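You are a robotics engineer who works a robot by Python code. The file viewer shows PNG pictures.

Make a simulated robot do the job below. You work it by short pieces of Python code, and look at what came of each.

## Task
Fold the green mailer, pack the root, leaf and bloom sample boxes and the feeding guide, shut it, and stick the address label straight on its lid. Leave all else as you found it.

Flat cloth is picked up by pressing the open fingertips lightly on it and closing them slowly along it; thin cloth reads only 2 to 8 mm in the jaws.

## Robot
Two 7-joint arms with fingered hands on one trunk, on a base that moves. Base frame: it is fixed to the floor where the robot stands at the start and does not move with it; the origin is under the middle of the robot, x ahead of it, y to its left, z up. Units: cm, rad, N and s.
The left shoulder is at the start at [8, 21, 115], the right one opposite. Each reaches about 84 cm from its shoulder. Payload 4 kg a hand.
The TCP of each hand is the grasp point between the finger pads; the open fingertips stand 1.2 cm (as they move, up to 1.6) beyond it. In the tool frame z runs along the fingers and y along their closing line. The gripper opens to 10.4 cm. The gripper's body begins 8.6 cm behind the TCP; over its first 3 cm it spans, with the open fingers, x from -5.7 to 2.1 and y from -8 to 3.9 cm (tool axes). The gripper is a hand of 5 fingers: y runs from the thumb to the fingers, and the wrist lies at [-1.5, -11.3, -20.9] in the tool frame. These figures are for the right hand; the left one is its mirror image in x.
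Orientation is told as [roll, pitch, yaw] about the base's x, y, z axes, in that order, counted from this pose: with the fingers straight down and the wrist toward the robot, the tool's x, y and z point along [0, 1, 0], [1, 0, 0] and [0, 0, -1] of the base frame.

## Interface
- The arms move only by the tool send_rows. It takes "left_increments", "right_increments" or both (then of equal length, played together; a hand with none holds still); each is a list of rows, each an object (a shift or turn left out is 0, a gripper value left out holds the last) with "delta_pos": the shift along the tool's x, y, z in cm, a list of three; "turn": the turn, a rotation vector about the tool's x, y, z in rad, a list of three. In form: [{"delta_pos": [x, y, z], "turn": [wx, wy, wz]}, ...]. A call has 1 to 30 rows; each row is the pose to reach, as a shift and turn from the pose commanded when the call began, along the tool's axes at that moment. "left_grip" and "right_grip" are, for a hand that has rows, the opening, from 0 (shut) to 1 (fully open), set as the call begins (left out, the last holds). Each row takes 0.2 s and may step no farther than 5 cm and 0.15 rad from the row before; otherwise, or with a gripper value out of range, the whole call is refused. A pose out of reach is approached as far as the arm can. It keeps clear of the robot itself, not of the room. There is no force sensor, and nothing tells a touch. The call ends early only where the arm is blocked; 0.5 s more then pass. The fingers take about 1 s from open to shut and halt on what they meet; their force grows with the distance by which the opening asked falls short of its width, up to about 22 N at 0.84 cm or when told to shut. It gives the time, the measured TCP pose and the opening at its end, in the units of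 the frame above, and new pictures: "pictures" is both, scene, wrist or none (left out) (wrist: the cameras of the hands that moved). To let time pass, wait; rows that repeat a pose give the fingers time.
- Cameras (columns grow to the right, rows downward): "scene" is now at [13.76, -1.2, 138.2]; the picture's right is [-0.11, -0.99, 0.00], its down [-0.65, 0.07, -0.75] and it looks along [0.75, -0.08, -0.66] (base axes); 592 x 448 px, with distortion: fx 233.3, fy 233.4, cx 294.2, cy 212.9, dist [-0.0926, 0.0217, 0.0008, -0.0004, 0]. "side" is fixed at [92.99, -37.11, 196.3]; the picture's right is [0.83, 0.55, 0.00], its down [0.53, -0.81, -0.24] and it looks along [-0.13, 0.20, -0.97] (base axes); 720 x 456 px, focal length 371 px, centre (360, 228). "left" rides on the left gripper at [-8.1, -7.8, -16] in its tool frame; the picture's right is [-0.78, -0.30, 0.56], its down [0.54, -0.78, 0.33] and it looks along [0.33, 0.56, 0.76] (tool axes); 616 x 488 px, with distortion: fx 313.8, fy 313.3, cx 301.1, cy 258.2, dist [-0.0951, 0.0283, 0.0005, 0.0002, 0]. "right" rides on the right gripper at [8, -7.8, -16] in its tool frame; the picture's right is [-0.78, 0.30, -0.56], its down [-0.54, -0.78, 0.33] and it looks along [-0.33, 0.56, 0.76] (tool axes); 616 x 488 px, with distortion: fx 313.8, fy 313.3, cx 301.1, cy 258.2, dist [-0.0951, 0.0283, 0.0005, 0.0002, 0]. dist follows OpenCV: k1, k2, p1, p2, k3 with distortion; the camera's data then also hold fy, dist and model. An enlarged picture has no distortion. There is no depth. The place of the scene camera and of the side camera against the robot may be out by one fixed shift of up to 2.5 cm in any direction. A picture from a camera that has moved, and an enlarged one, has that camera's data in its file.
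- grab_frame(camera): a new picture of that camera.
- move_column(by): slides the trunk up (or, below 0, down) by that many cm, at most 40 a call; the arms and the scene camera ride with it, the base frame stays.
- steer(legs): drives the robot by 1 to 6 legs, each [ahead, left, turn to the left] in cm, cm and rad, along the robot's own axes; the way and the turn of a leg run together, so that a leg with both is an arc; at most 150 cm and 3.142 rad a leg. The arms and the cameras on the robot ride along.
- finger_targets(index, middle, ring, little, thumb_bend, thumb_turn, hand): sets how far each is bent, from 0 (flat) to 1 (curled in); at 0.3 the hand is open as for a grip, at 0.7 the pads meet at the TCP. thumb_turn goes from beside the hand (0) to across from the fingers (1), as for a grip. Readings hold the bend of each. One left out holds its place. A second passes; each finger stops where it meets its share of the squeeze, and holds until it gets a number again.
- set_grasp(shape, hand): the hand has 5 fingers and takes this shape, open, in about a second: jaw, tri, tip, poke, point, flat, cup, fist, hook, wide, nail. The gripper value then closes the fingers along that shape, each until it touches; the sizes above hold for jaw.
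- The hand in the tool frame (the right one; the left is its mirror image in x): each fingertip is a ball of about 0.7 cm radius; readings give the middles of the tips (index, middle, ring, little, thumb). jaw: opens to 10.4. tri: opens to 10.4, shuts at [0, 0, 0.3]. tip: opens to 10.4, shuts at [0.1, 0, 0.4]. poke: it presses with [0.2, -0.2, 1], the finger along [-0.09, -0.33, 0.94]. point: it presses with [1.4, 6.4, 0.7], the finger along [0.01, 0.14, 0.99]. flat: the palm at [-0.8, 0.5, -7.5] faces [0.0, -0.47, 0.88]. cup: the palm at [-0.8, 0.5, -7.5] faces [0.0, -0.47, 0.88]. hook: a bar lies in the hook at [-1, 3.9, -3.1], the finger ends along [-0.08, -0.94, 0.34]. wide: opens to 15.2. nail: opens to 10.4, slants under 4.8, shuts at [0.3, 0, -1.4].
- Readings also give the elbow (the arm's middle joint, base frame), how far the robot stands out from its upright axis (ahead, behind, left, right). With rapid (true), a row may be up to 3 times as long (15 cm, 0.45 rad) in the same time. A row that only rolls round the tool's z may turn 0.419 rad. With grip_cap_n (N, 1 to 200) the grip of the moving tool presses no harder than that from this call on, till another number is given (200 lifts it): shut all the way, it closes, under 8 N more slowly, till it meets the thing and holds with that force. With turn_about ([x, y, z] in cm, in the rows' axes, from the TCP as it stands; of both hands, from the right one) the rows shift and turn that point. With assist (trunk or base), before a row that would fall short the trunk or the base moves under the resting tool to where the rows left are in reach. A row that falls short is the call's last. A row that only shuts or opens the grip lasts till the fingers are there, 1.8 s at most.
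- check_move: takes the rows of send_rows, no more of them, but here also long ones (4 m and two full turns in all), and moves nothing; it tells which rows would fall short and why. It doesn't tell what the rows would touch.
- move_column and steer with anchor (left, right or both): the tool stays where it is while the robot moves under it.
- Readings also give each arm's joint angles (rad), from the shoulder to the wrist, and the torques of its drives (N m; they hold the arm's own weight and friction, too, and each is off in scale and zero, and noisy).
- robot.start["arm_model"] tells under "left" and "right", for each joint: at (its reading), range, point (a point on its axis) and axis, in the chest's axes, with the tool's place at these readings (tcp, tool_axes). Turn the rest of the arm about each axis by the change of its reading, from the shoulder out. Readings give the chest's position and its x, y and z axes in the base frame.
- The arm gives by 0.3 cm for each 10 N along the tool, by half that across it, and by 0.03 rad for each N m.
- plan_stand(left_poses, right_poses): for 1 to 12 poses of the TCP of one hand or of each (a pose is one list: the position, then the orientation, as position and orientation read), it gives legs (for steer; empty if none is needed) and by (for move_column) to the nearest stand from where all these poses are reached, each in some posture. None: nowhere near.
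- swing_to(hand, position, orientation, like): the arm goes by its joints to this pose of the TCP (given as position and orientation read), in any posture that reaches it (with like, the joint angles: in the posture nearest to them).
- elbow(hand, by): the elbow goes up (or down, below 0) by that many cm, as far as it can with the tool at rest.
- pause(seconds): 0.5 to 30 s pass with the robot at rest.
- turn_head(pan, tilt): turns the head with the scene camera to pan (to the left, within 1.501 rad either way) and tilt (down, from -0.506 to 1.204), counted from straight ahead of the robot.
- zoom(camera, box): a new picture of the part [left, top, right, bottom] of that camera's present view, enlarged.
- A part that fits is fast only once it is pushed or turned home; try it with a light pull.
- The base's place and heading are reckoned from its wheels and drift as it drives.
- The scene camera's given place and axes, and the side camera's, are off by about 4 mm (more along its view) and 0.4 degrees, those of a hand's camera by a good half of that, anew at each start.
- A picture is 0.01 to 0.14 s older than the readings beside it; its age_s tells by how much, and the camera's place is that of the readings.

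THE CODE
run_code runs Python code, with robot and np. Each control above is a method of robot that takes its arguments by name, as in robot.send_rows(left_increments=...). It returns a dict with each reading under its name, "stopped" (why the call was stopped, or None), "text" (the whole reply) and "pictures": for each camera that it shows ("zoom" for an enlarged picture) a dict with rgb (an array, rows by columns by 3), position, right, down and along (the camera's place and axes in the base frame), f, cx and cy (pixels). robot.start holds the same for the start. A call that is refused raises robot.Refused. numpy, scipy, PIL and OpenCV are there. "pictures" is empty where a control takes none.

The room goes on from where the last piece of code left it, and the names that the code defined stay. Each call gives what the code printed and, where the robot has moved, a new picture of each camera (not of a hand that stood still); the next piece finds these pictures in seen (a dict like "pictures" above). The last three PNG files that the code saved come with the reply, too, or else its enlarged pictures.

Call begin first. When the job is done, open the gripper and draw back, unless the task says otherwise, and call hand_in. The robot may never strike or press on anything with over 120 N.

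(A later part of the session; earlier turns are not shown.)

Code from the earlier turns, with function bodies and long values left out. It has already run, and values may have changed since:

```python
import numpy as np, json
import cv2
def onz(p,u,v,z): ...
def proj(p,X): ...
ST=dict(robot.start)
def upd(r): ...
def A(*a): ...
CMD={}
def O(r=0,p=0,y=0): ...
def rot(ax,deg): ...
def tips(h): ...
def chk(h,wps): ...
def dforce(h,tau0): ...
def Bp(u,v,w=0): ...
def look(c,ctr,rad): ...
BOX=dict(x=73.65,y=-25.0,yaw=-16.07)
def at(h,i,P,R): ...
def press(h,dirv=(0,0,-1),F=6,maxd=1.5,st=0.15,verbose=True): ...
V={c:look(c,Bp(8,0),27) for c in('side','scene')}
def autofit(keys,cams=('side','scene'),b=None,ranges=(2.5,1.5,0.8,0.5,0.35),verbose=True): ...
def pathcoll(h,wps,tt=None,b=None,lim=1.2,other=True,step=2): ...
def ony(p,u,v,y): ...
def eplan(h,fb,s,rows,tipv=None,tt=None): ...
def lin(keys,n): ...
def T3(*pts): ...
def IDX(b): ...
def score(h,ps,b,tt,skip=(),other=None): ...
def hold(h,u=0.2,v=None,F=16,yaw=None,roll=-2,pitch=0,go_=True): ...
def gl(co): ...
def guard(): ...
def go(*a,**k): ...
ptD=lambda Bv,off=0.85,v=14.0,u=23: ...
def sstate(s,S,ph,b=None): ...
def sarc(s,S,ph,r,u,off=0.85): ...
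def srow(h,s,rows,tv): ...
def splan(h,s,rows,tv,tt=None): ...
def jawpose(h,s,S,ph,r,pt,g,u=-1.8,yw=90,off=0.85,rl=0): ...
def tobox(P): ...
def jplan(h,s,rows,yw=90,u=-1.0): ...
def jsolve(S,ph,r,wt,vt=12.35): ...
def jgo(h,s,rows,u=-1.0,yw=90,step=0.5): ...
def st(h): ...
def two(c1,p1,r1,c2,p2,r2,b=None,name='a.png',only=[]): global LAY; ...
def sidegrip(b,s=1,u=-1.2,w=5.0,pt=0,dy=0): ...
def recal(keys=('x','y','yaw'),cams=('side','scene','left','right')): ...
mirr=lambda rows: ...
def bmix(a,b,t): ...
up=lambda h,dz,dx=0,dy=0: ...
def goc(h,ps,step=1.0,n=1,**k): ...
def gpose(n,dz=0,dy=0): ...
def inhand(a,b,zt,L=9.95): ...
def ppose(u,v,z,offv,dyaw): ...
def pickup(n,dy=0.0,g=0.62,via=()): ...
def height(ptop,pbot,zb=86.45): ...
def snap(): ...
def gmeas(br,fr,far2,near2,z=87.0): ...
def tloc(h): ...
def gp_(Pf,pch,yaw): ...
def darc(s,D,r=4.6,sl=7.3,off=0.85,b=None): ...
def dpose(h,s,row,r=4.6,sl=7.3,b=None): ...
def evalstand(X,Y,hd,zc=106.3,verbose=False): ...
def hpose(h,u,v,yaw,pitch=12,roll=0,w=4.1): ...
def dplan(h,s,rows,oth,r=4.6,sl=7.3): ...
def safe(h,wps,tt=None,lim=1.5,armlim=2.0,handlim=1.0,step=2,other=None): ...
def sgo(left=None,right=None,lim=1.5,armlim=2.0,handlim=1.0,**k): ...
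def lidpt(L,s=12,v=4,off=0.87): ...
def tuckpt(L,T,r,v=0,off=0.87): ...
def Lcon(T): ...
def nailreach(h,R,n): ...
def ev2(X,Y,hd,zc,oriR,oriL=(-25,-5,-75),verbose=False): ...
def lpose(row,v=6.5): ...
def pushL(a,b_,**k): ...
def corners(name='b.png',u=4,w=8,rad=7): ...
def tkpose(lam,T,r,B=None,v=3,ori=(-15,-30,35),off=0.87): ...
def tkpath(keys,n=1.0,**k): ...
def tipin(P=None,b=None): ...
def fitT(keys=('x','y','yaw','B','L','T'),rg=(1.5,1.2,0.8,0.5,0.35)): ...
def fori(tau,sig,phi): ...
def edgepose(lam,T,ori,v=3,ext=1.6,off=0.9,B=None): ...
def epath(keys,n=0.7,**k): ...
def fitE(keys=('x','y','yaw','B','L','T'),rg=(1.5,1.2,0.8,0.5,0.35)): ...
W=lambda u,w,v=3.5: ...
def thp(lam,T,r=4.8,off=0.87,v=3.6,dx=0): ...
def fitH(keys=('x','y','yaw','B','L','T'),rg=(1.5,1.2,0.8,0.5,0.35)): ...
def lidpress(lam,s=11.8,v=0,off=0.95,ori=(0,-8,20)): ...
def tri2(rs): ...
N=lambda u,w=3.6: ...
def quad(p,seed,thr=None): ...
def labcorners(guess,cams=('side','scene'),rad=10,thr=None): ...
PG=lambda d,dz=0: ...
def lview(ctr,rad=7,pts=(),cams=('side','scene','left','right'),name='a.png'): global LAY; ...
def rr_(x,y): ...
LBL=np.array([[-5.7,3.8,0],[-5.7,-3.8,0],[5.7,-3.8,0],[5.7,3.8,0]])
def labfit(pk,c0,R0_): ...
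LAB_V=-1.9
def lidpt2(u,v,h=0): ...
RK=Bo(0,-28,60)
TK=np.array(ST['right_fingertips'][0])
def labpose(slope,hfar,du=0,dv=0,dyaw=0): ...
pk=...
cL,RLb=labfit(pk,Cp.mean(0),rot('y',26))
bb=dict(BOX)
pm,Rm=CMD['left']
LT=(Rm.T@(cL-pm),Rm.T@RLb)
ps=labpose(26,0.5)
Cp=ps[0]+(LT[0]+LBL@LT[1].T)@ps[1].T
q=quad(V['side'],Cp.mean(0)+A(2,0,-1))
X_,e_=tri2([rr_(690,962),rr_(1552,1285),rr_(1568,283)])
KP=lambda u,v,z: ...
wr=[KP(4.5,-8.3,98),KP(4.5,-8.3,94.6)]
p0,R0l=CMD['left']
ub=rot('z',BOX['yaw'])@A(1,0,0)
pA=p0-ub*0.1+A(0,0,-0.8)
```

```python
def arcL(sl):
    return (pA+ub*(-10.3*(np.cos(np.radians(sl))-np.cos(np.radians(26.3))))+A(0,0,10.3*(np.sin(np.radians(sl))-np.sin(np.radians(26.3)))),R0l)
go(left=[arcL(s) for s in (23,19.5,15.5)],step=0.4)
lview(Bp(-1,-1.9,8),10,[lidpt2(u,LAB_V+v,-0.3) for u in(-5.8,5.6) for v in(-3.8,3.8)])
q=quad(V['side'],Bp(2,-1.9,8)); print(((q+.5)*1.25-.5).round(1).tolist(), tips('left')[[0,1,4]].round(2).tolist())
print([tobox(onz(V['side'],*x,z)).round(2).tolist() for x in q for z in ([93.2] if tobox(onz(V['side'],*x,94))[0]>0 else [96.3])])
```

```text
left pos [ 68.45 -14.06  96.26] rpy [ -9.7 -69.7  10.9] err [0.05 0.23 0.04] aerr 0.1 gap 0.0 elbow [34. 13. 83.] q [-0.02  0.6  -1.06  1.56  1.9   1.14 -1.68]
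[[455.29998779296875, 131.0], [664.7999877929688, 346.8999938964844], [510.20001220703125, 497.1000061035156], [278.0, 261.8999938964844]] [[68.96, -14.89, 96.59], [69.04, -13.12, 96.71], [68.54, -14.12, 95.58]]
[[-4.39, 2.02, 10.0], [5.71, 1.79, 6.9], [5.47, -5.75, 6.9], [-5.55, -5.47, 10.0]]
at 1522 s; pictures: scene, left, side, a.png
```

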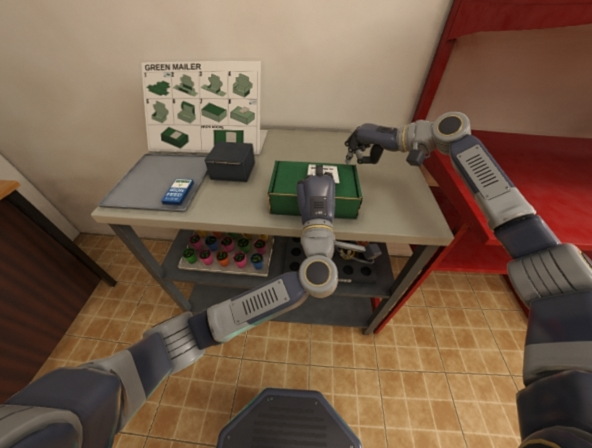

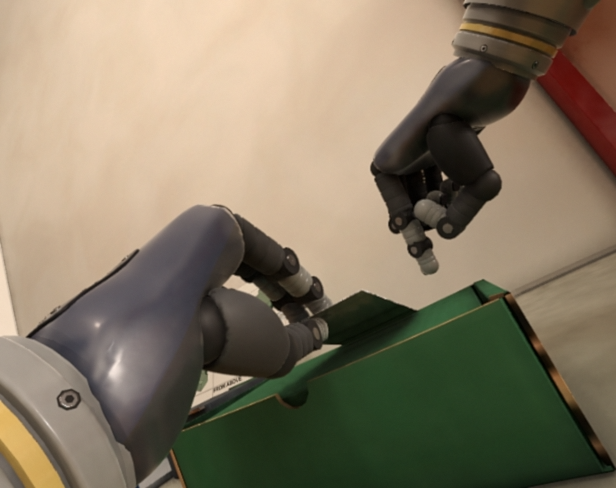

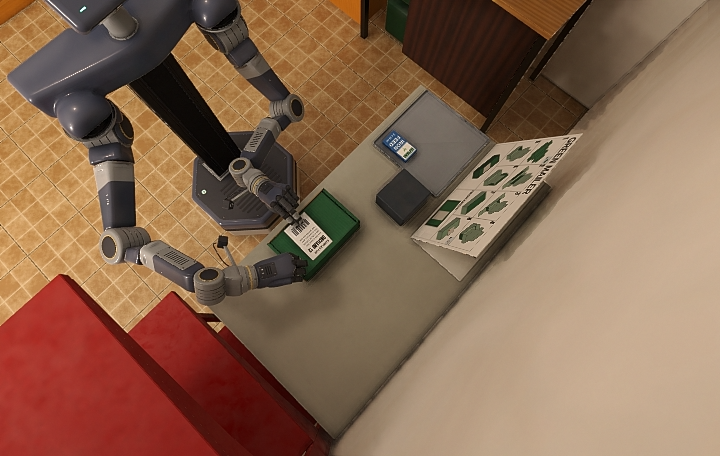

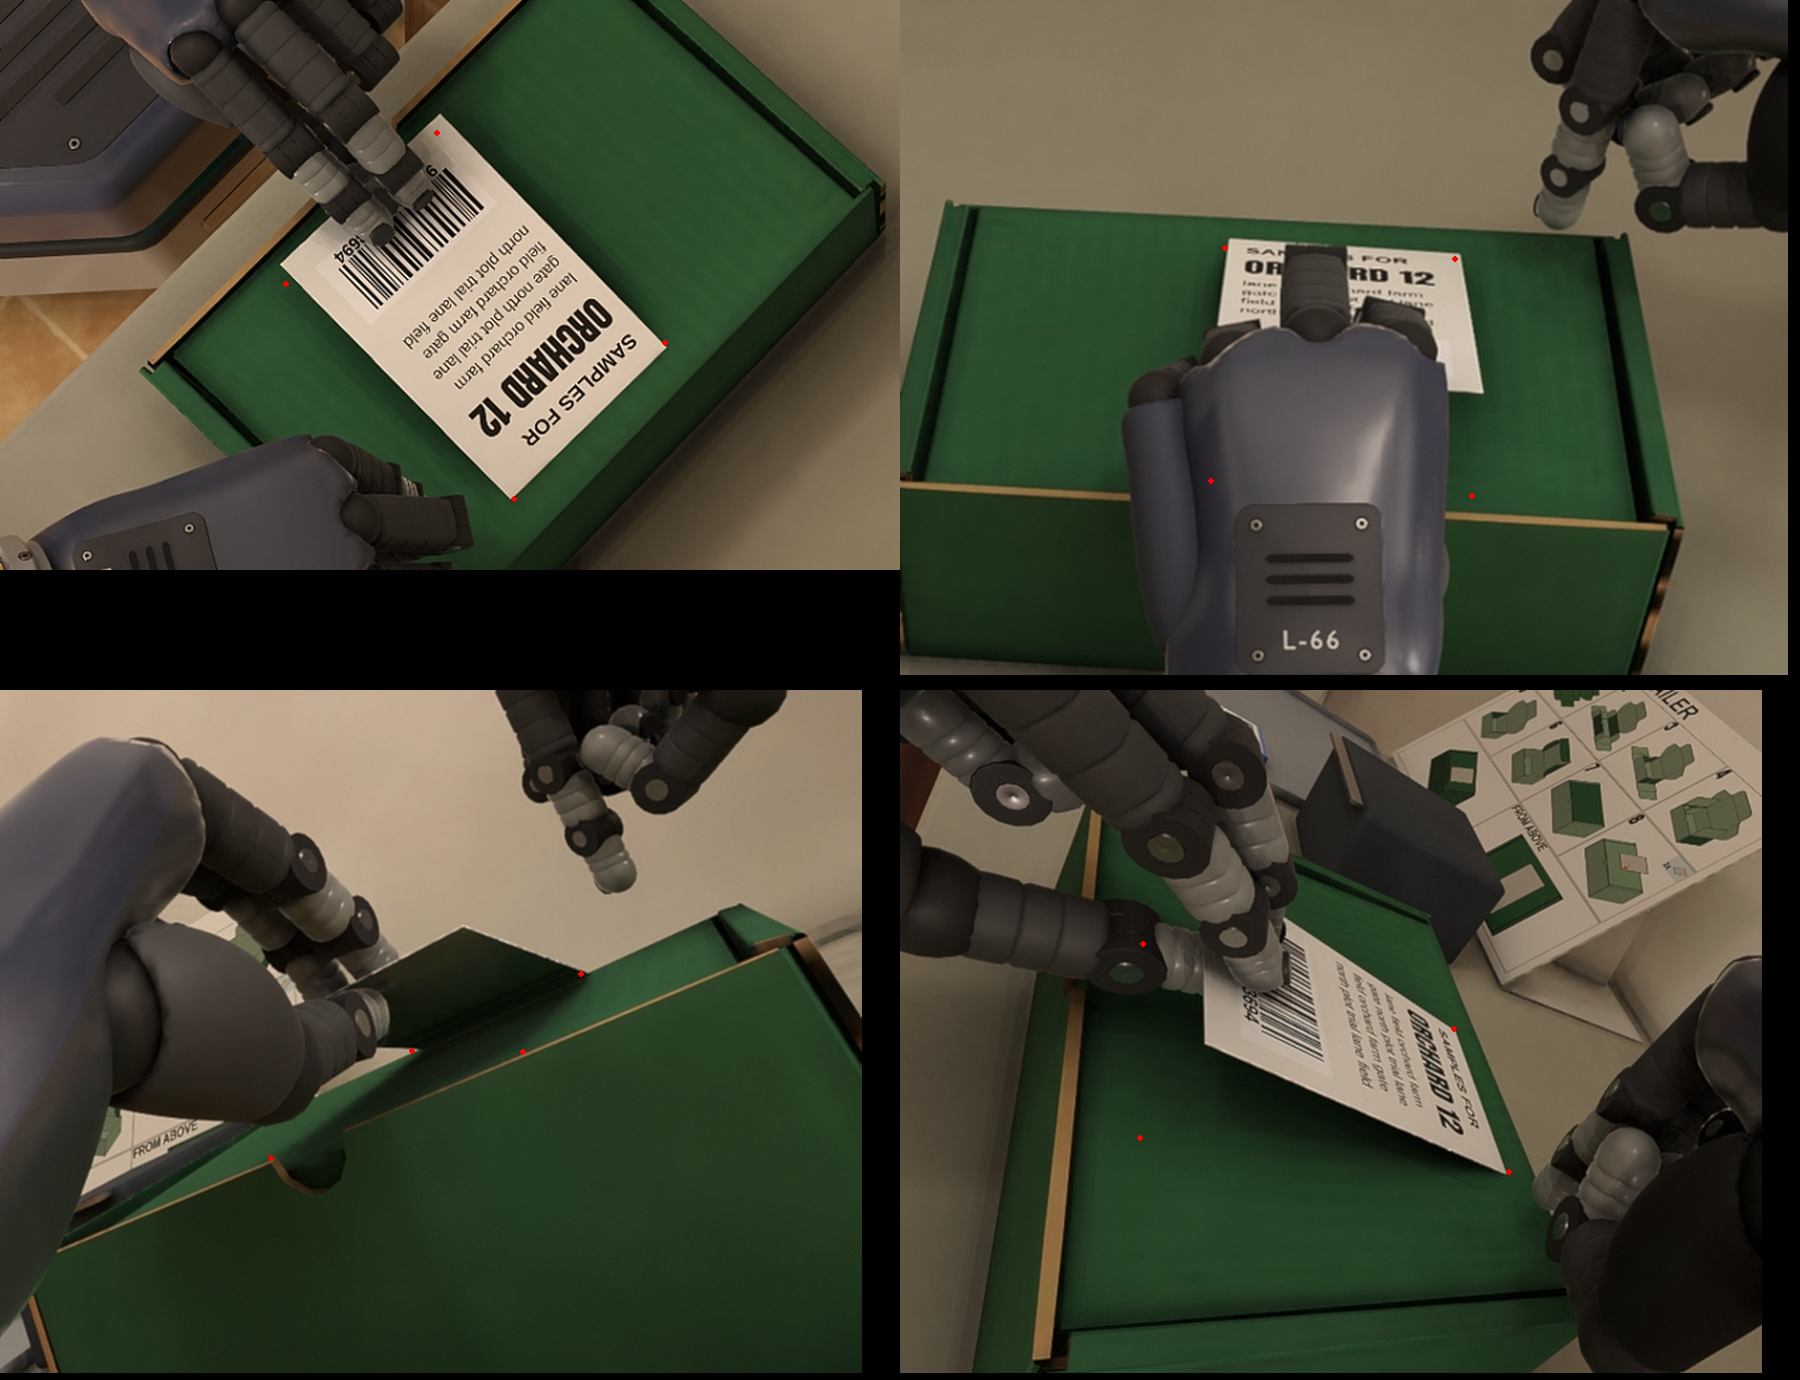

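```python
def labside(zn=96.2):
    p=look('side',Bp(0,-1.9,8),11); V['side']=p
    pts=[]
    im=np.asarray(p['rgb']).astype(np.float32); g=cv2.GaussianBlur(im[...,0],(0,0),0.6)
    return p,g
def edge_line(p,g,P0,P1,n=40,rg=0.7,t0=0.05,t1=0.95):
    out=[]
    a,b=proj(p,P0)[0],proj(p,P1)[0]; d=(b-a)/np.linalg.norm(b-a); nn=A(-d[1],d[0]); R_=rg*np.linalg.norm(b-a)/np.linalg.norm(np.array(P1)-P0)
    for t in np.linspace(t0,t1,n):
        s=np.arange(-R_,R_,0.25); xy=(a+(b-a)*t+s[:,None]*nn).astype(np.float32); v=cv2.remap(g,xy[None,:,0],xy[None,:,1],cv2.INTER_LINEAR)[0]
        k=np.abs(np.gradient(v)).argmax(); z=P0[2]+(P1[2]-P0[2])*t; out.append(tobox(onz(p,*xy[k],z))[:2])
    out=np.array(out,np.float32); l=cv2.fitLine(out,cv2.DIST_HUBER,0.03,0.001,0.001).ravel(); return l
def labyaw(wn,un=-5.45):
    p,g=labside(); bb=dict(BOX); autofit(['x','y','yaw'],cams=('side',),b=bb,ranges=(0.6,0.4,0.3)); dy=bb['yaw']-BOX['yaw']
    for nm,P0,P1 in (('right',Bp(un,-5.7,wn),Bp(5.6,-5.7,6.9)),('left',Bp(un,1.9,wn),Bp(5.6,1.9,6.9)),('far',Bp(5.6,-5.7,6.9),Bp(5.6,1.9,6.9))):
        l=edge_line(p,g,P0,P1); a=np.degrees(np.arctan(l[1]/l[0])) if nm!='far' else np.degrees(np.arctan(-l[0]/l[1]))
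        print(nm,'yaw rel box %.2f'%(a-dy),'mid',l[2:].round(2))
labyaw(9.95)
p,R=CMD['left']; c_=Bp(5.6,-1.95,6.9); Rz=rot('z',1.7)
go(left=[(c_+Rz@(p-c_)+A(-0.05,0,-0.2),Rz@R)],step=0.3)
labyaw(9.75)
```

```text
{'x': 73.09, 'y': -12.56, 'yaw': -0.57} n [102] med 0.01
right yaw rel box -1.70 mid [ 0.05 -5.64]
left yaw rel box -1.55 mid [-1.1   2.02]
far yaw rel box -1.78 mid [ 5.62 -2.05]
left pos [ 68.32 -14.49  95.9 ] rpy [ -9.3 -69.7  11.7] err [-0.03  0.1  -0.12] aerr 0.4 gap 0.0 elbow [34. 12. 83.] q [-0.05  0.61 -1.06  1.54  1.89  1.18 -1.67]
{'x': 73.09, 'y': -12.56, 'yaw': -0.58} n [102] med 0.02
right yaw rel box -0.12 mid [ 0.3  -5.89]
left yaw rel box -0.00 mid [-0.1   1.74]
far yaw rel box -0.26 mid [ 5.61 -1.65]
at 1523 s; pictures: scene, left, side, 2908_zoom.png, 2912_zoom.png
```

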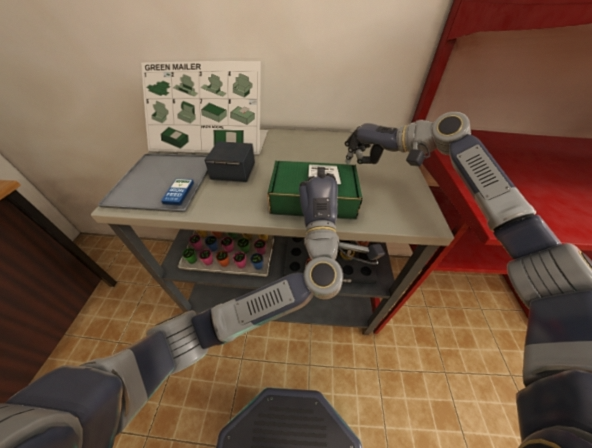

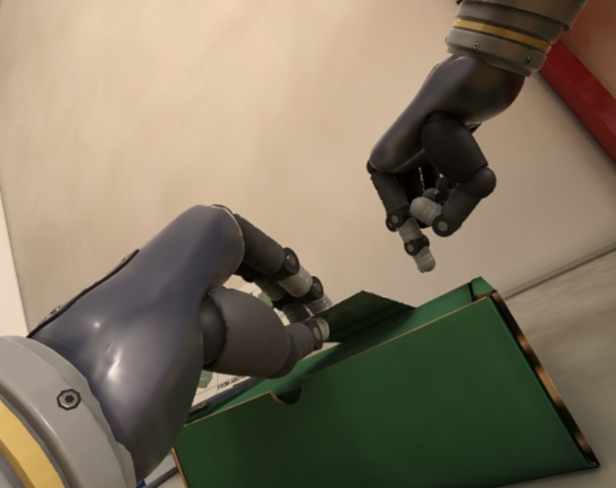

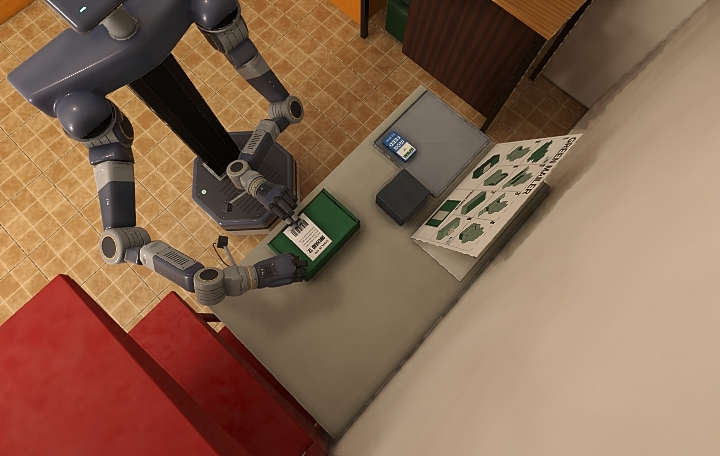

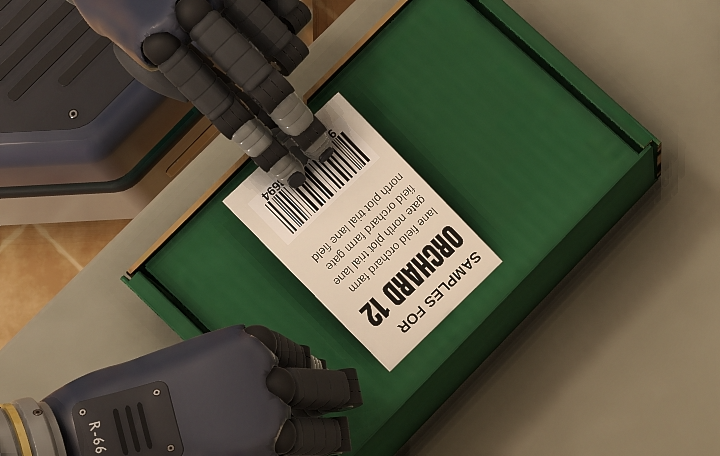

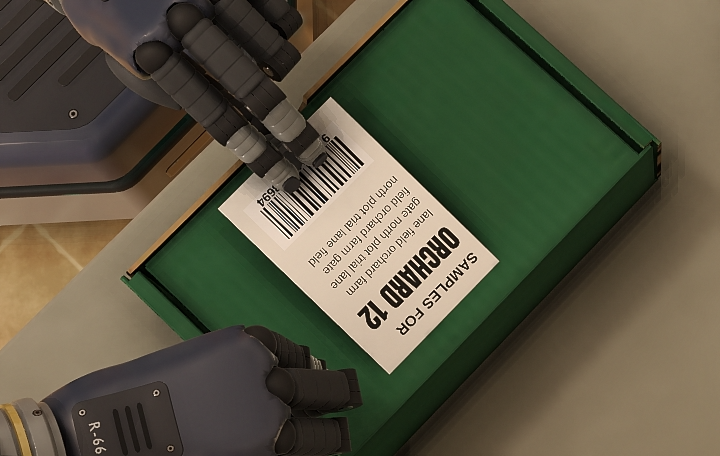

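```python
wr=[KP(4.8,-1.9,96.3),KP(4.8,-1.9,95.0)]
pathcoll('right',wr,lim=0.8); sgo(right=wr,step=1.0)
tau0=np.array(ST['right_joint torques'])
go(right=[KP(4.8,-1.9,94.5),KP(4.8,-1.9,93.93)],step=0.2)
print(dforce('right',tau0),tobox(tips('right')[0]))
lview(Bp(0,-1.9,8),10,[lidpt2(u,-2.07+v,-0.3) for u in(-5.8,5.6) for v in(-3.8,3.8)])
```

```text
right pos [ 77.76 -14.88  95.02] rpy [ -0.1 -27.8  59.5] err [ 0.02 -0.1  -0.15] aerr 0.2 gap 0.0 elbow [ 43. -46. 100.] q [ 0.5   1.33 -1.12  1.02  1.85 -0.9  -0.81]
right pos [ 77.68 -14.82  94.28] rpy [ -0.3 -28.1  59.7] err [-0.06 -0.04  0.18] aerr 0.3 gap 0.0 elbow [ 43. -46. 100.] q [ 0.5   1.32 -1.12  1.01  1.85 -0.9  -0.82]
[-2.24 -0.43  6.  ] [ 4.74 -1.95  7.81]
at 1527 s; pictures: scene, right, side, a.png
```

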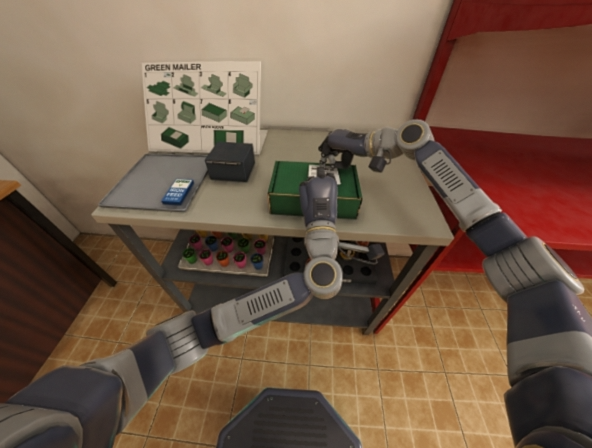

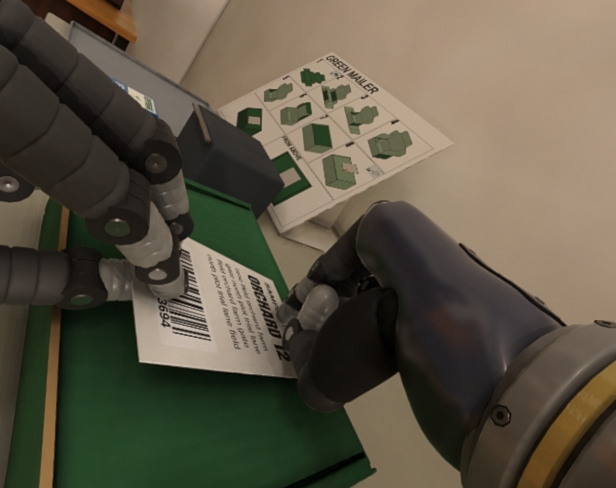

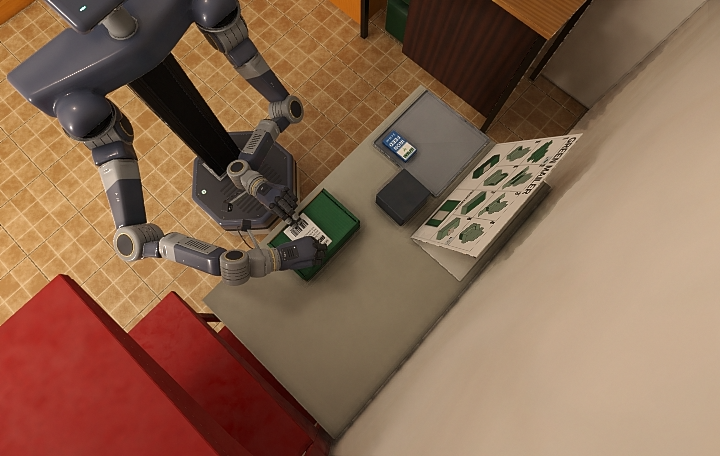

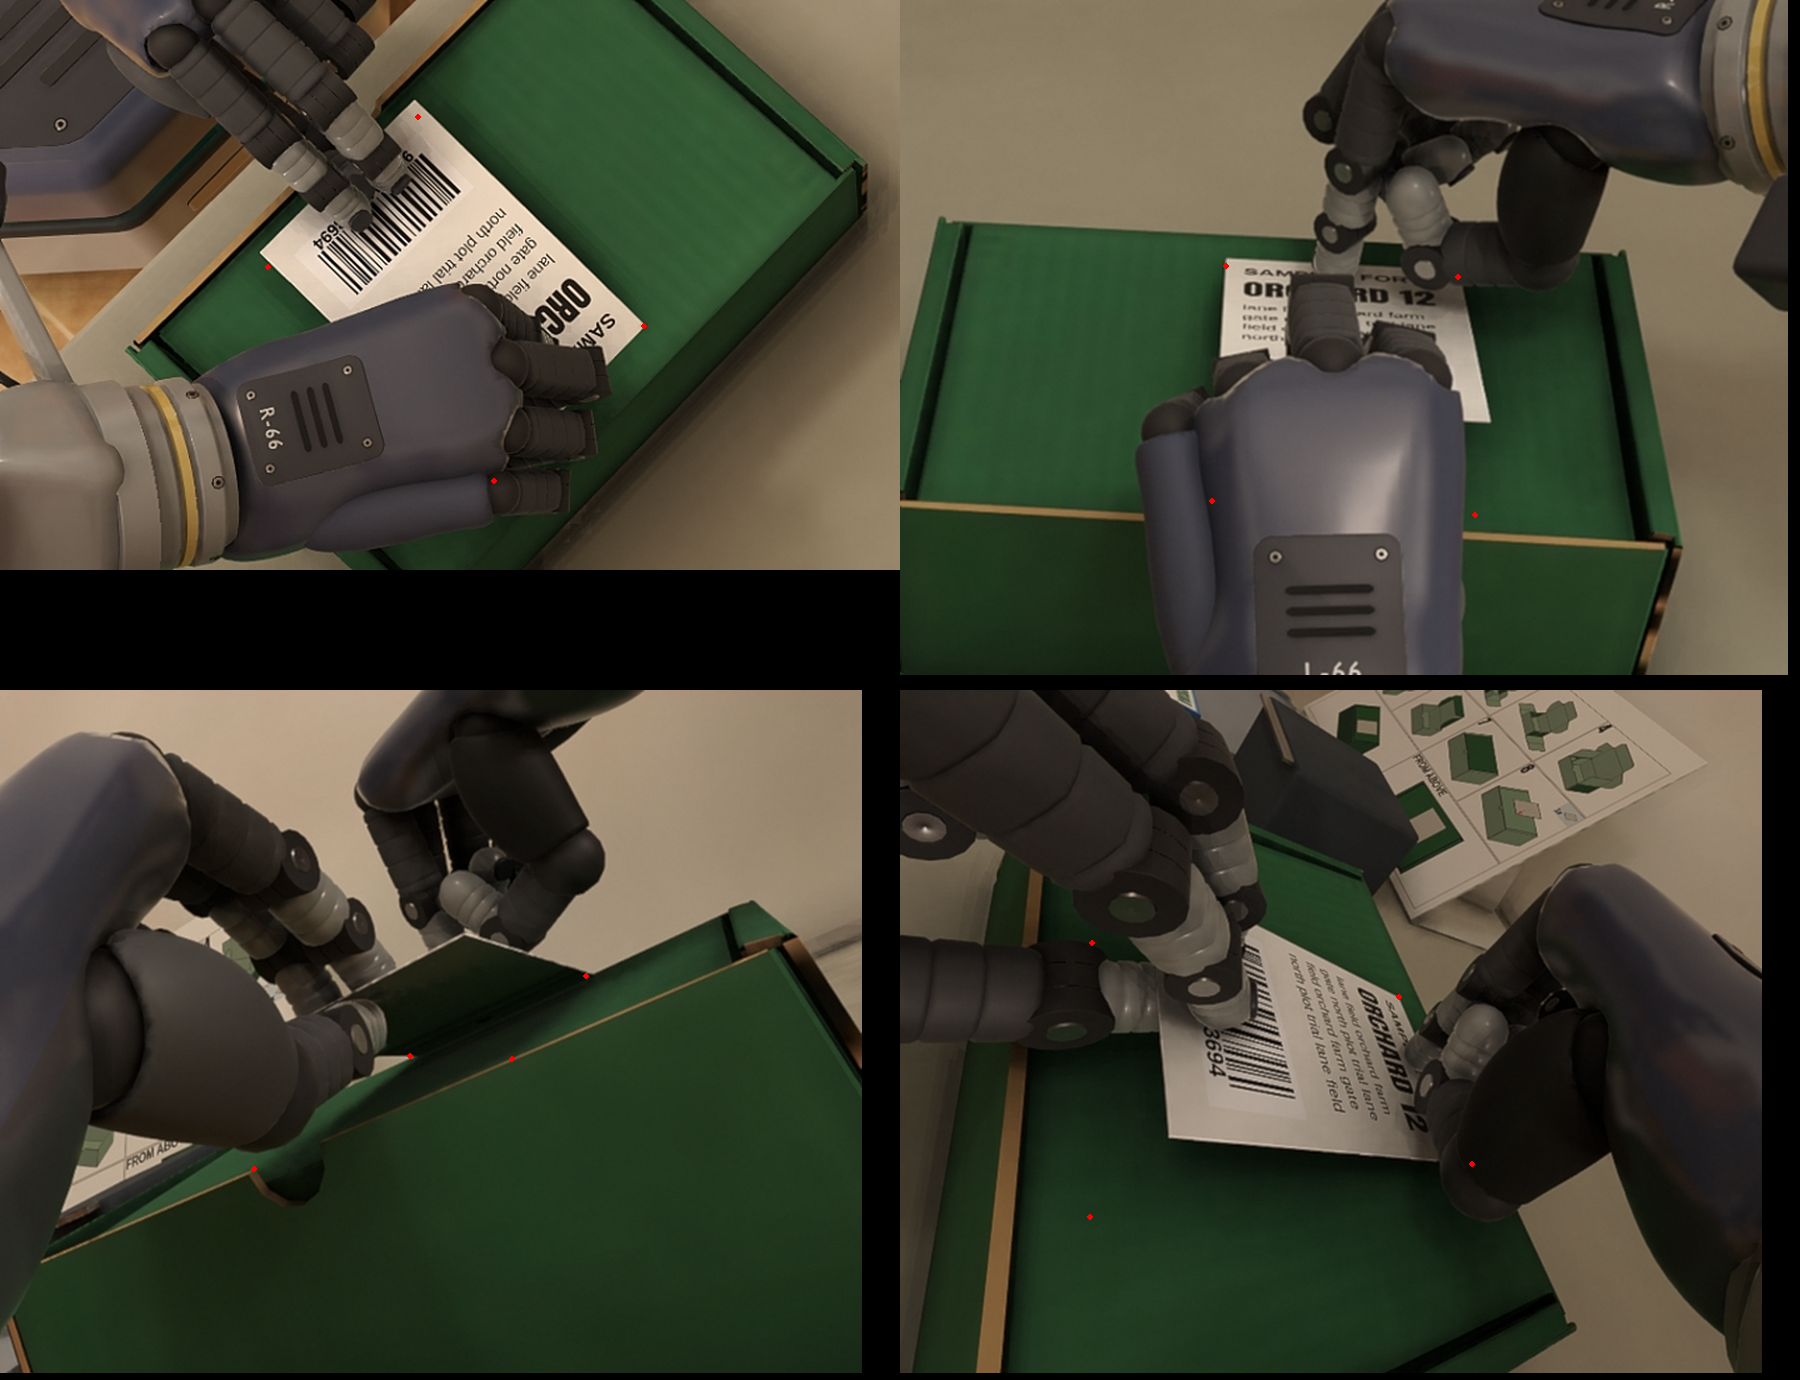

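```python
go(left=CMD['left'],lg=0.09,quiet=True); upd(robot.pause(seconds=0.8)); print(ST['left_finger_gap'],ST['left_fingertips'])
labyaw(9.3)
p,R=CMD['left']
go(left=[(p-ub*1.2,R),(p-ub*2.6+A(0,0,0.1),R),(p-ub*5+A(0,0,0.6),R)],step=0.3)
lview(Bp(0,-1.9,7.5),10,[lidpt2(u,-2.07+v,-0.3) for u in(-5.8,5.6) for v in(-3.8,3.8)])
```

```text
0.9 [[-0.89, 0.86, 0.37], [0.91, 0.88, 0.43], [2.52, -0.39, -6.65], [3.73, -0.56, -7.1], [-0.01, -1.13, 0.2]]
{'x': 73.09, 'y': -12.57, 'yaw': -0.59} n [99] med 0.01
right yaw rel box -3.14 mid [-1.04 -5.98]
left yaw rel box -0.13 mid [0.44 1.79]
far yaw rel box -1.29 mid [ 5.57 -0.94]
left pos [ 63.3  -14.38  96.5 ] rpy [ -9.3 -69.6  12. ] err [-0.05  0.15 -0.12] aerr 0.3 gap 0.94 elbow [32. 13. 82.] q [-0.04  0.52 -1.11  1.68  1.84  1.25 -1.76]
at 1533 s; pictures: scene, left, side, a.png
```

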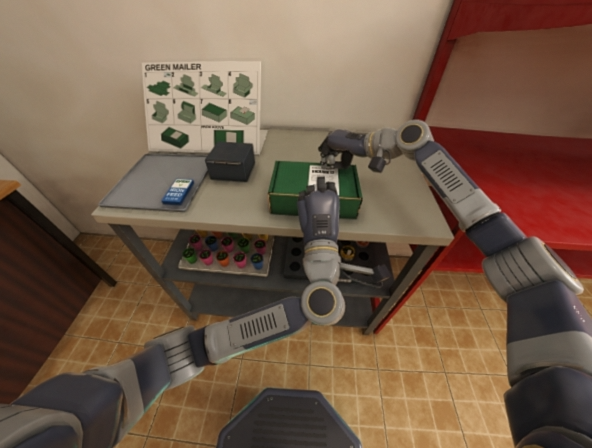

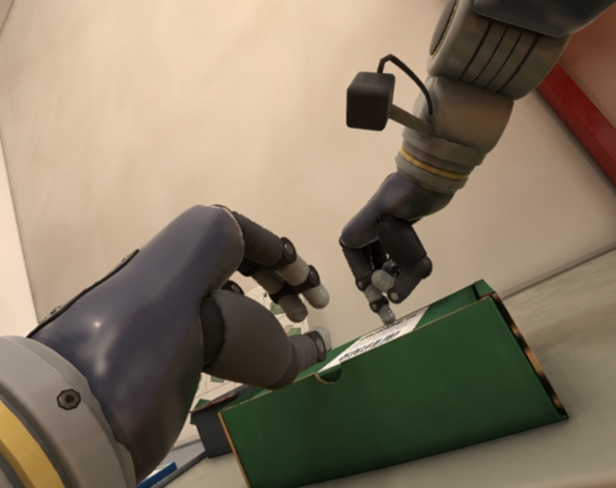

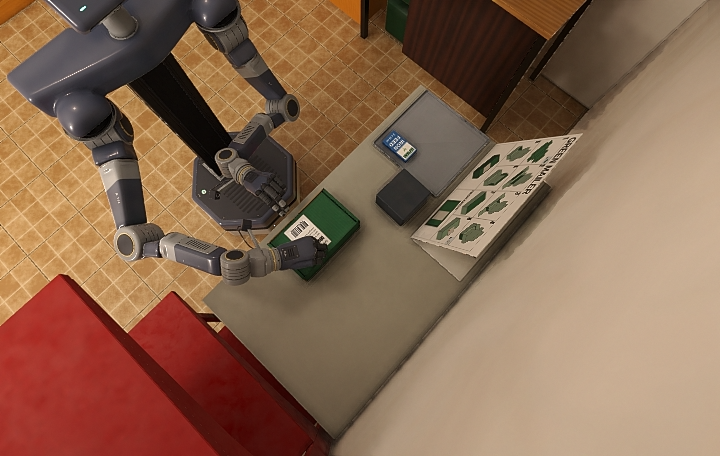

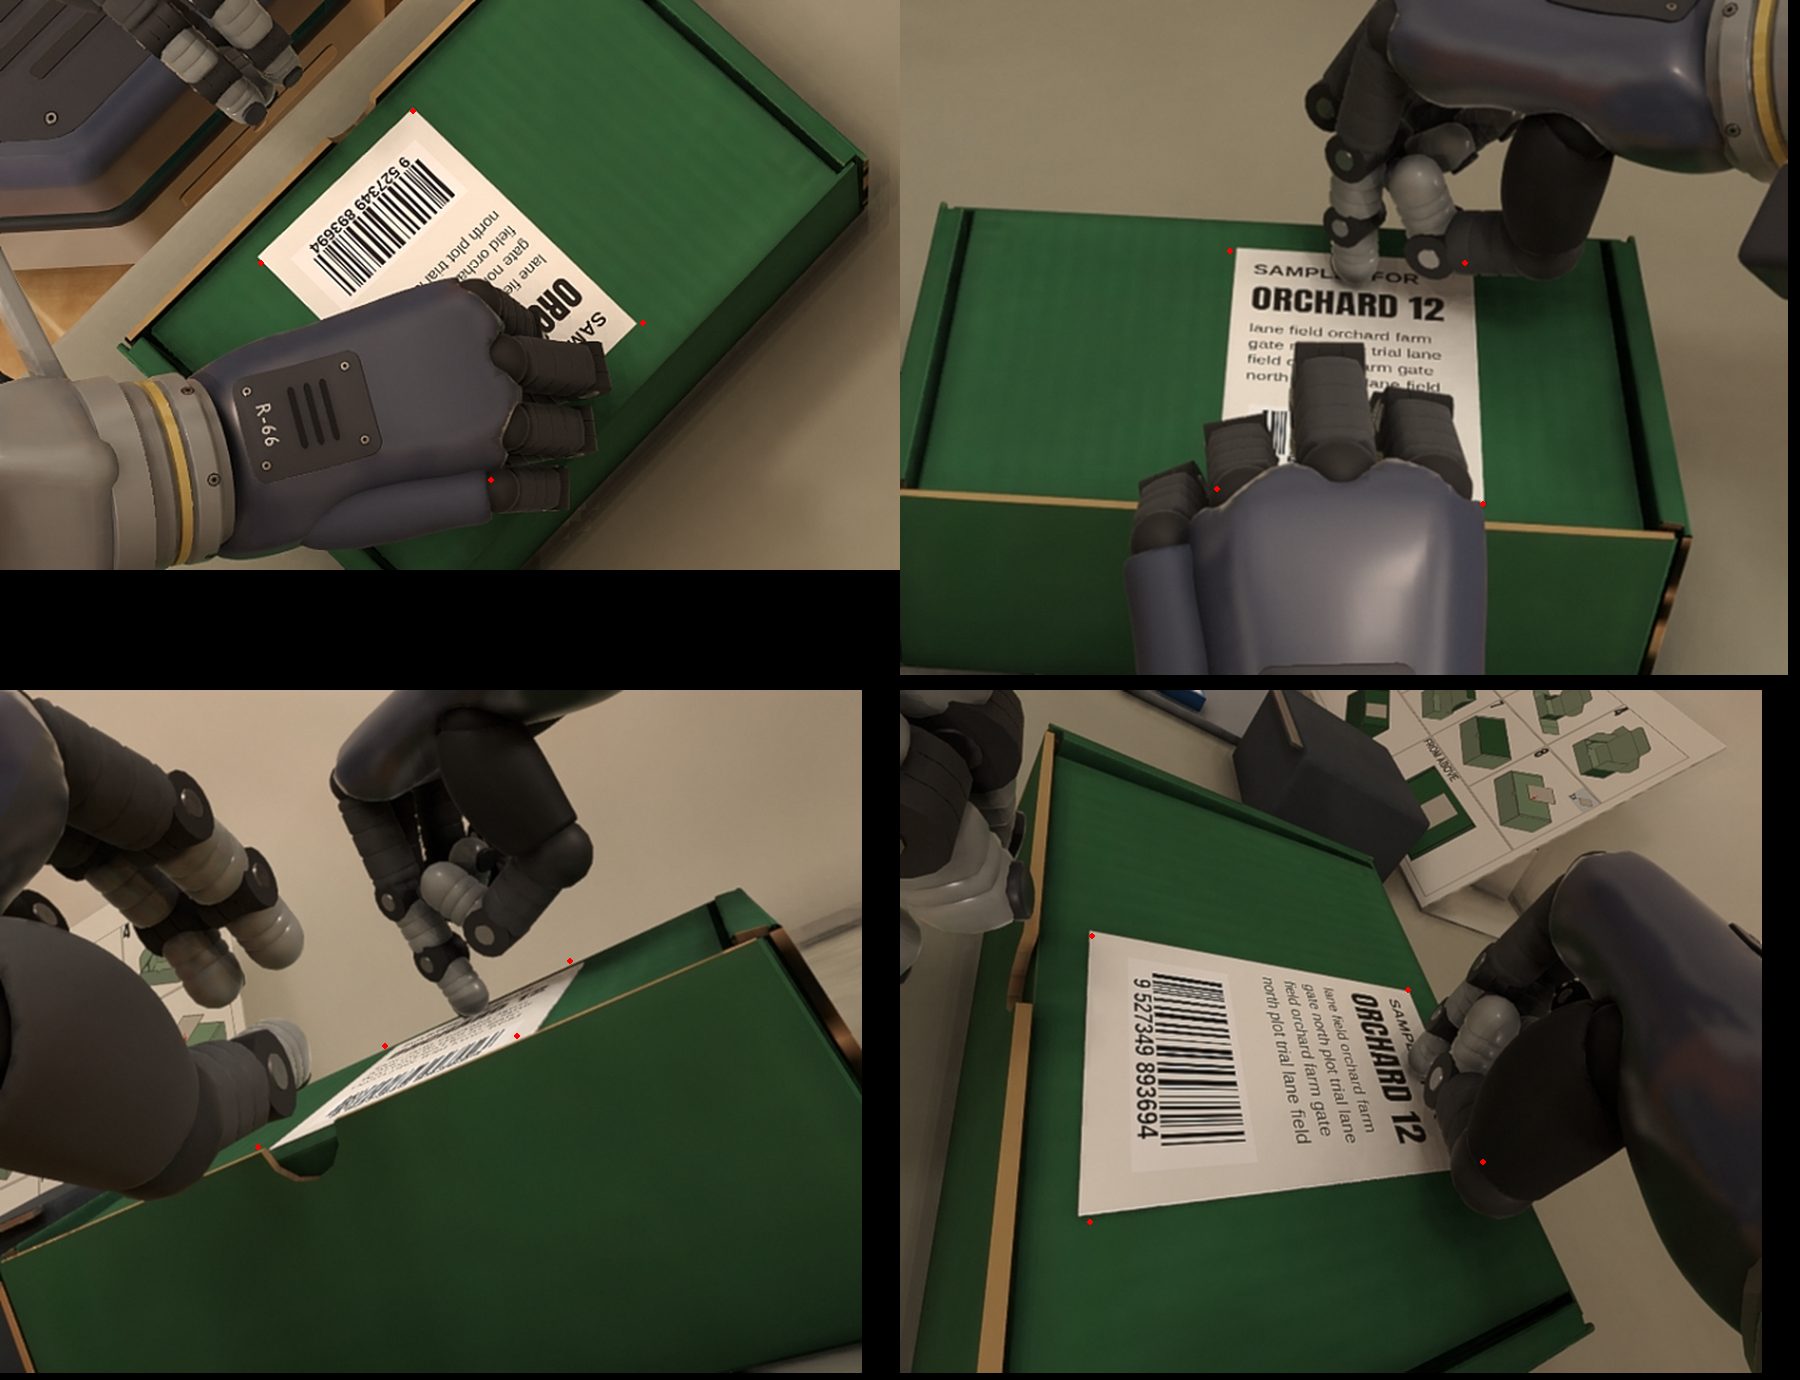

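```python
p,R=CMD['left']
wl=[(p+A(-3,4,2),R),(A(58,10,99),O(0,-60,-5))]; t=chk('left',wl); print(t[:50]); sgo(left=wl)
go(right=[KP(4.8,-1.9,95.0)],step=0.3); sgo(right=[KP(4.8,-1.9,97),KP(6,-14,99)])
def labflat():
    p,g=labside(); bb=dict(BOX); autofit(['x','y','yaw'],cams=('side',),b=bb,ranges=(0.6,0.4,0.3)); dy=bb['yaw']-BOX['yaw']
    for nm,P0,P1 in (('right',Bp(-5.8,-5.9,6.85),Bp(5.6,-5.9,6.9)),('left',Bp(-5.8,1.7,6.85),Bp(5.6,1.7,6.9)),('far',Bp(5.6,-5.9,6.9),Bp(5.6,1.7,6.9)),('near',Bp(-5.8,-5.9,6.85),Bp(-5.8,1.7,6.85))):
        l=edge_line(p,g,P0,P1,rg=0.55); a=np.degrees(np.arctan(l[1]/l[0])) if nm in('left','right') else np.degrees(np.arctan(-l[0]/l[1]))
        print(nm,'yaw rel box %.2f'%(a-dy),'mid',l[2:].round(2))
labflat()
```

```text
every row is in reach
left fingertips at the last 
left pos [57.93 10.38 99.07] rpy [ -0.6 -59.9  -4.5] err [-0.07  0.38  0.07] aerr 0.3 gap 0.95 elbow [18. 39. 96.] q [ 1.49  1.13 -1.94  2.37  2.48  0.84 -1.56]
right pos [ 77.65 -14.71  95.12] rpy [ -0.2 -27.7  59.5] err [-0.09  0.07 -0.05] aerr 0.3 gap 0.0 elbow [ 43. -46. 101.] q [ 0.5   1.33 -1.11  1.01  1.85 -0.91 -0.81]
right pos [ 78.68 -26.91  99.05] rpy [ -0.2 -27.8  59.7] err [-0.12 -0.02 -0.12] aerr 0.3 gap 0.0 elbow [ 41. -49. 103.] q [ 0.61  1.42 -0.99  0.8   1.97 -1.18 -1.01]
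{'x': 73.09, 'y': -12.58, 'yaw': -0.61} n [121] med 0.02
right yaw rel box -1.33 mid [-0.43 -5.94]
left yaw rel box -1.07 mid [0.72 1.66]
far yaw rel box -1.35 mid [ 5.37 -2.12]
near yaw rel box -1.29 mid [-5.9  -2.12]
at 1539 s; pictures: scene, right, left, side, 2950_zoom.png
```

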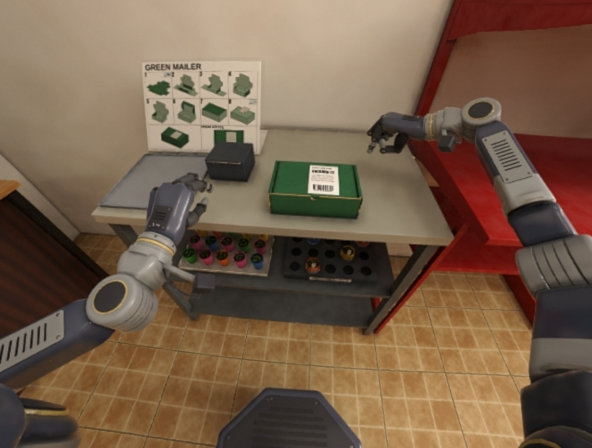

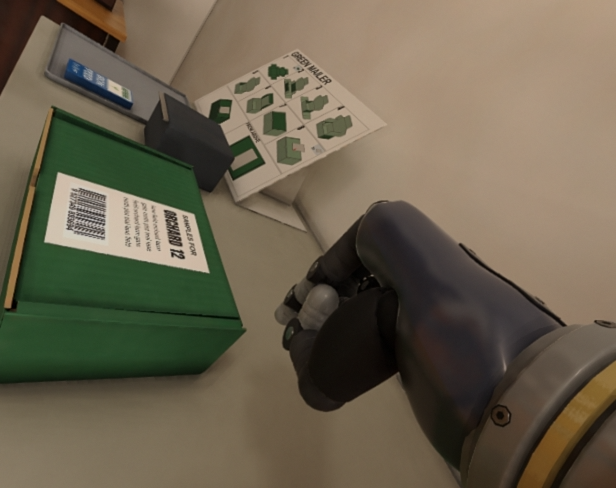

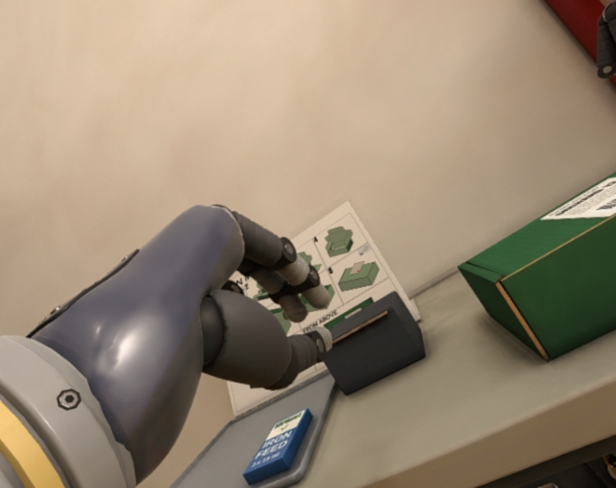

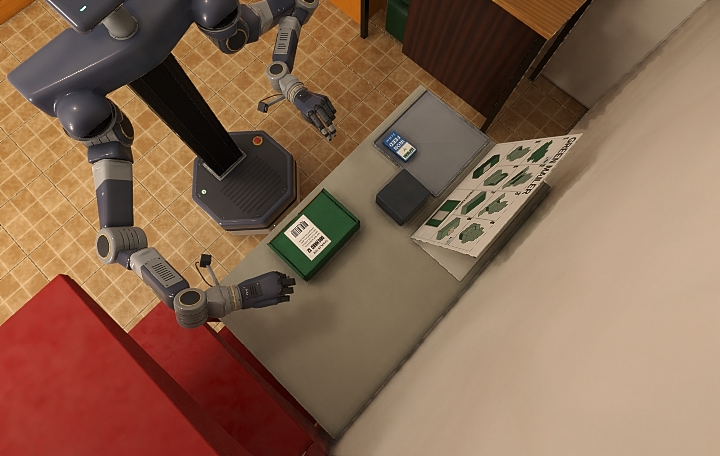

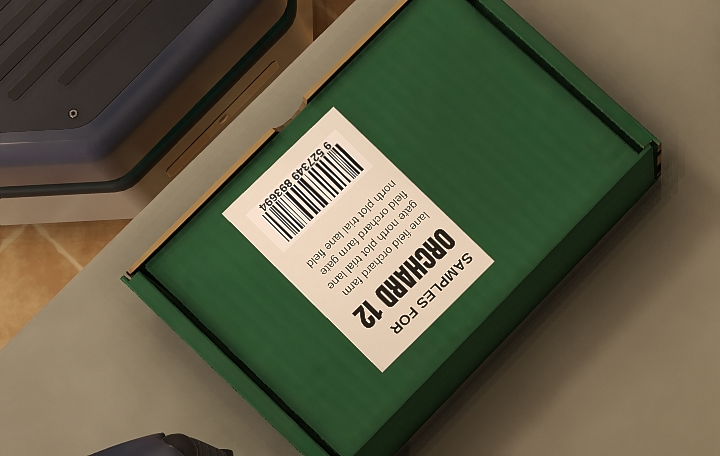

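```python
pts=[(-0.3,-2.1),(4.2,-4.8),(4.2,0.5),(-4.7,0.6),(-4.7,-4.7),(-2.5,-2.1),(2.0,-2.1)]
for u,v in pts:
    w=[KP(u,v,95.6)]; pathcoll('right',w,lim=0.3); sgo(right=w,quiet=True)
    go(right=[KP(u,v,94.5)],step=0.5,quiet=True); tau0=np.array(ST['right_joint torques'])
    go(right=[KP(u,v,93.25-(0.1 if u<-2 else 0))],step=0.3,quiet=True); upd(robot.pause(seconds=1.0))
    print((u,v),'F',dforce('right',tau0).round(1),tobox(tips('right')[0]))
    go(right=[KP(u,v,95.6)],step=0.6,quiet=True)
sgo(right=[KP(2,-4,98),KP(6,-14,99)])
labflat()
```

```text
(-0.3, -2.1) F [-1.8 -1.6 10.2] [-0.36 -2.07  7.27]
(4.2, -4.8) F [-2.  -2.3 11.5] [ 4.02 -5.15  7.48]
(4.2, 0.5) F [-3.2 -2.7 13.3] [4.06 0.42 7.54]
(-4.7, 0.6) F [-1.2 -1.1  9.9] [-4.82  0.3   7.12]
(-4.7, -4.7) F [-0.7 -0.3 11.9] [-4.82 -4.84  7.33]
(-2.5, -2.1) F [-2.3 -1.8 10. ] [-2.59 -2.2   7.21]
(2.0, -2.1) F [-4.4 -2.7 10.7] [ 1.76 -2.27  7.6 ]
right pos [ 78.79 -26.95  99.2 ] rpy [ -0.3 -27.8  59.6] err [-0.01 -0.06  0.03] aerr 0.3 gap 0.0 elbow [ 41. -49. 103.] q [ 0.62  1.43 -1.02  0.81  2.   -1.17 -1.02]
{'x': 73.1, 'y': -12.57, 'yaw': -0.59} n [118] med 0.01
right yaw rel box -1.31 mid [-0.07 -5.94]
left yaw rel box -1.09 mid [-0.44  1.68]
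far yaw rel box -1.25 mid [ 5.39 -1.93]
near yaw rel box -1.28 mid [-5.89 -2.23]
at 1580 s; pictures: scene, side, 3018_zoom.png
```

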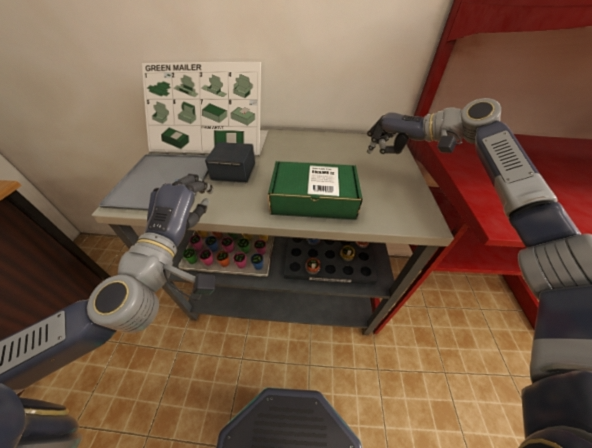

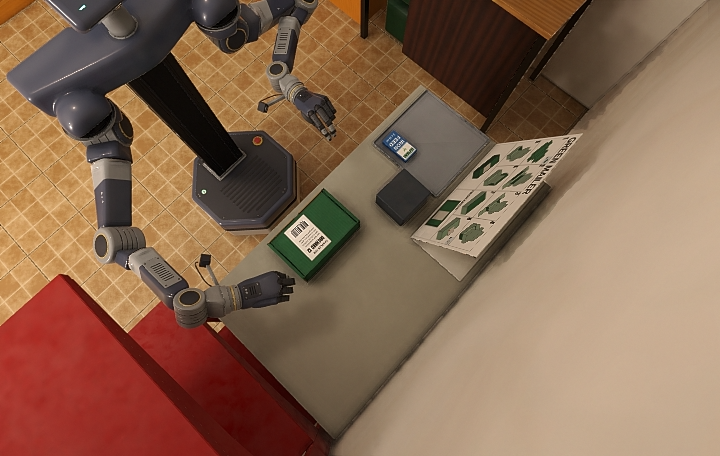

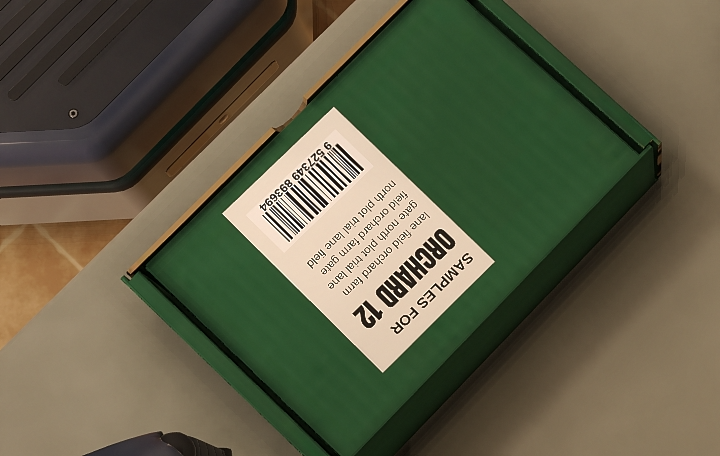

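```python
r=robot.pause(seconds=0.5)
print(r['text'])
from PIL import Image
s=robot.grab_frame(camera='side')['pictures']['side']; Image.fromarray(s['rgb']).save('f_side.png')
s=robot.grab_frame(camera='scene')['pictures']['scene']; Image.fromarray(s['rgb']).save('f_scene.png')
```

```text
clock: 1580.7
left_position: [58.96, 0.06, 99.04]
left_orientation: [-0.01, -1.046, -0.256]
left_finger_gap: 0.95
left_shape: tri
left_bend: [0.66, 0.67, 0.95, 0.96, 0.66, 1.0]
left_fingertips: [[-0.88, 1.2, 0.42], [0.85, 1.14, 0.41], [2.55, -0.69, -5.57], [3.76, -0.78, -6.26], [0.02, -1.29, 0.22]]
left_joint angles: [1.494, 1.126, -1.948, 2.367, 2.473, 0.84, -1.559]
left_joint torques: [-0.51, 9.31, 2.18, 3.0, -1.26, -0.14, 0.07]
left_elbow: [24.28, 35.19, 96.59]
right_position: [72.91, -40.28, 99.21]
right_orientation: [-0.003, -0.486, 0.863]
right_finger_gap: 0.0
right_shape: poke
right_bend: [0.71, 0.93, 0.95, 0.96, 1.0, 1.0]
right_fingertips: [[0.32, 0.05, 0.35], [-0.85, -0.41, -4.68], [-2.53, -0.67, -5.56], [-3.82, -0.76, -6.17], [0.65, -0.3, -4.15]]
right_joint angles: [0.616, 1.429, -1.021, 0.806, 1.997, -1.169, -1.018]
right_joint torques: [1.34, 15.97, 3.82, 2.45, 1.01, 0.68, 0.14]
right_elbow: [32.08, -55.65, 103.09]
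trunk travel left (down, up): [-46.0, 38.0]
robot x, y, heading: [8.26, -11.27, -0.164]
stands out: [73.5, 27.0, 55.8, 46.8]
chest position: [8.23, -11.43, 108.6]
chest axes: [[0.9862, -0.1657, -0.0025], [0.1657, 0.9862, 0.0], [0.0025, -0.0004, 1.0]]
head pan, tilt: [0.052, 0.801]
at 1581 s; pictures: scene, side, f_side.png, f_scene.png
```

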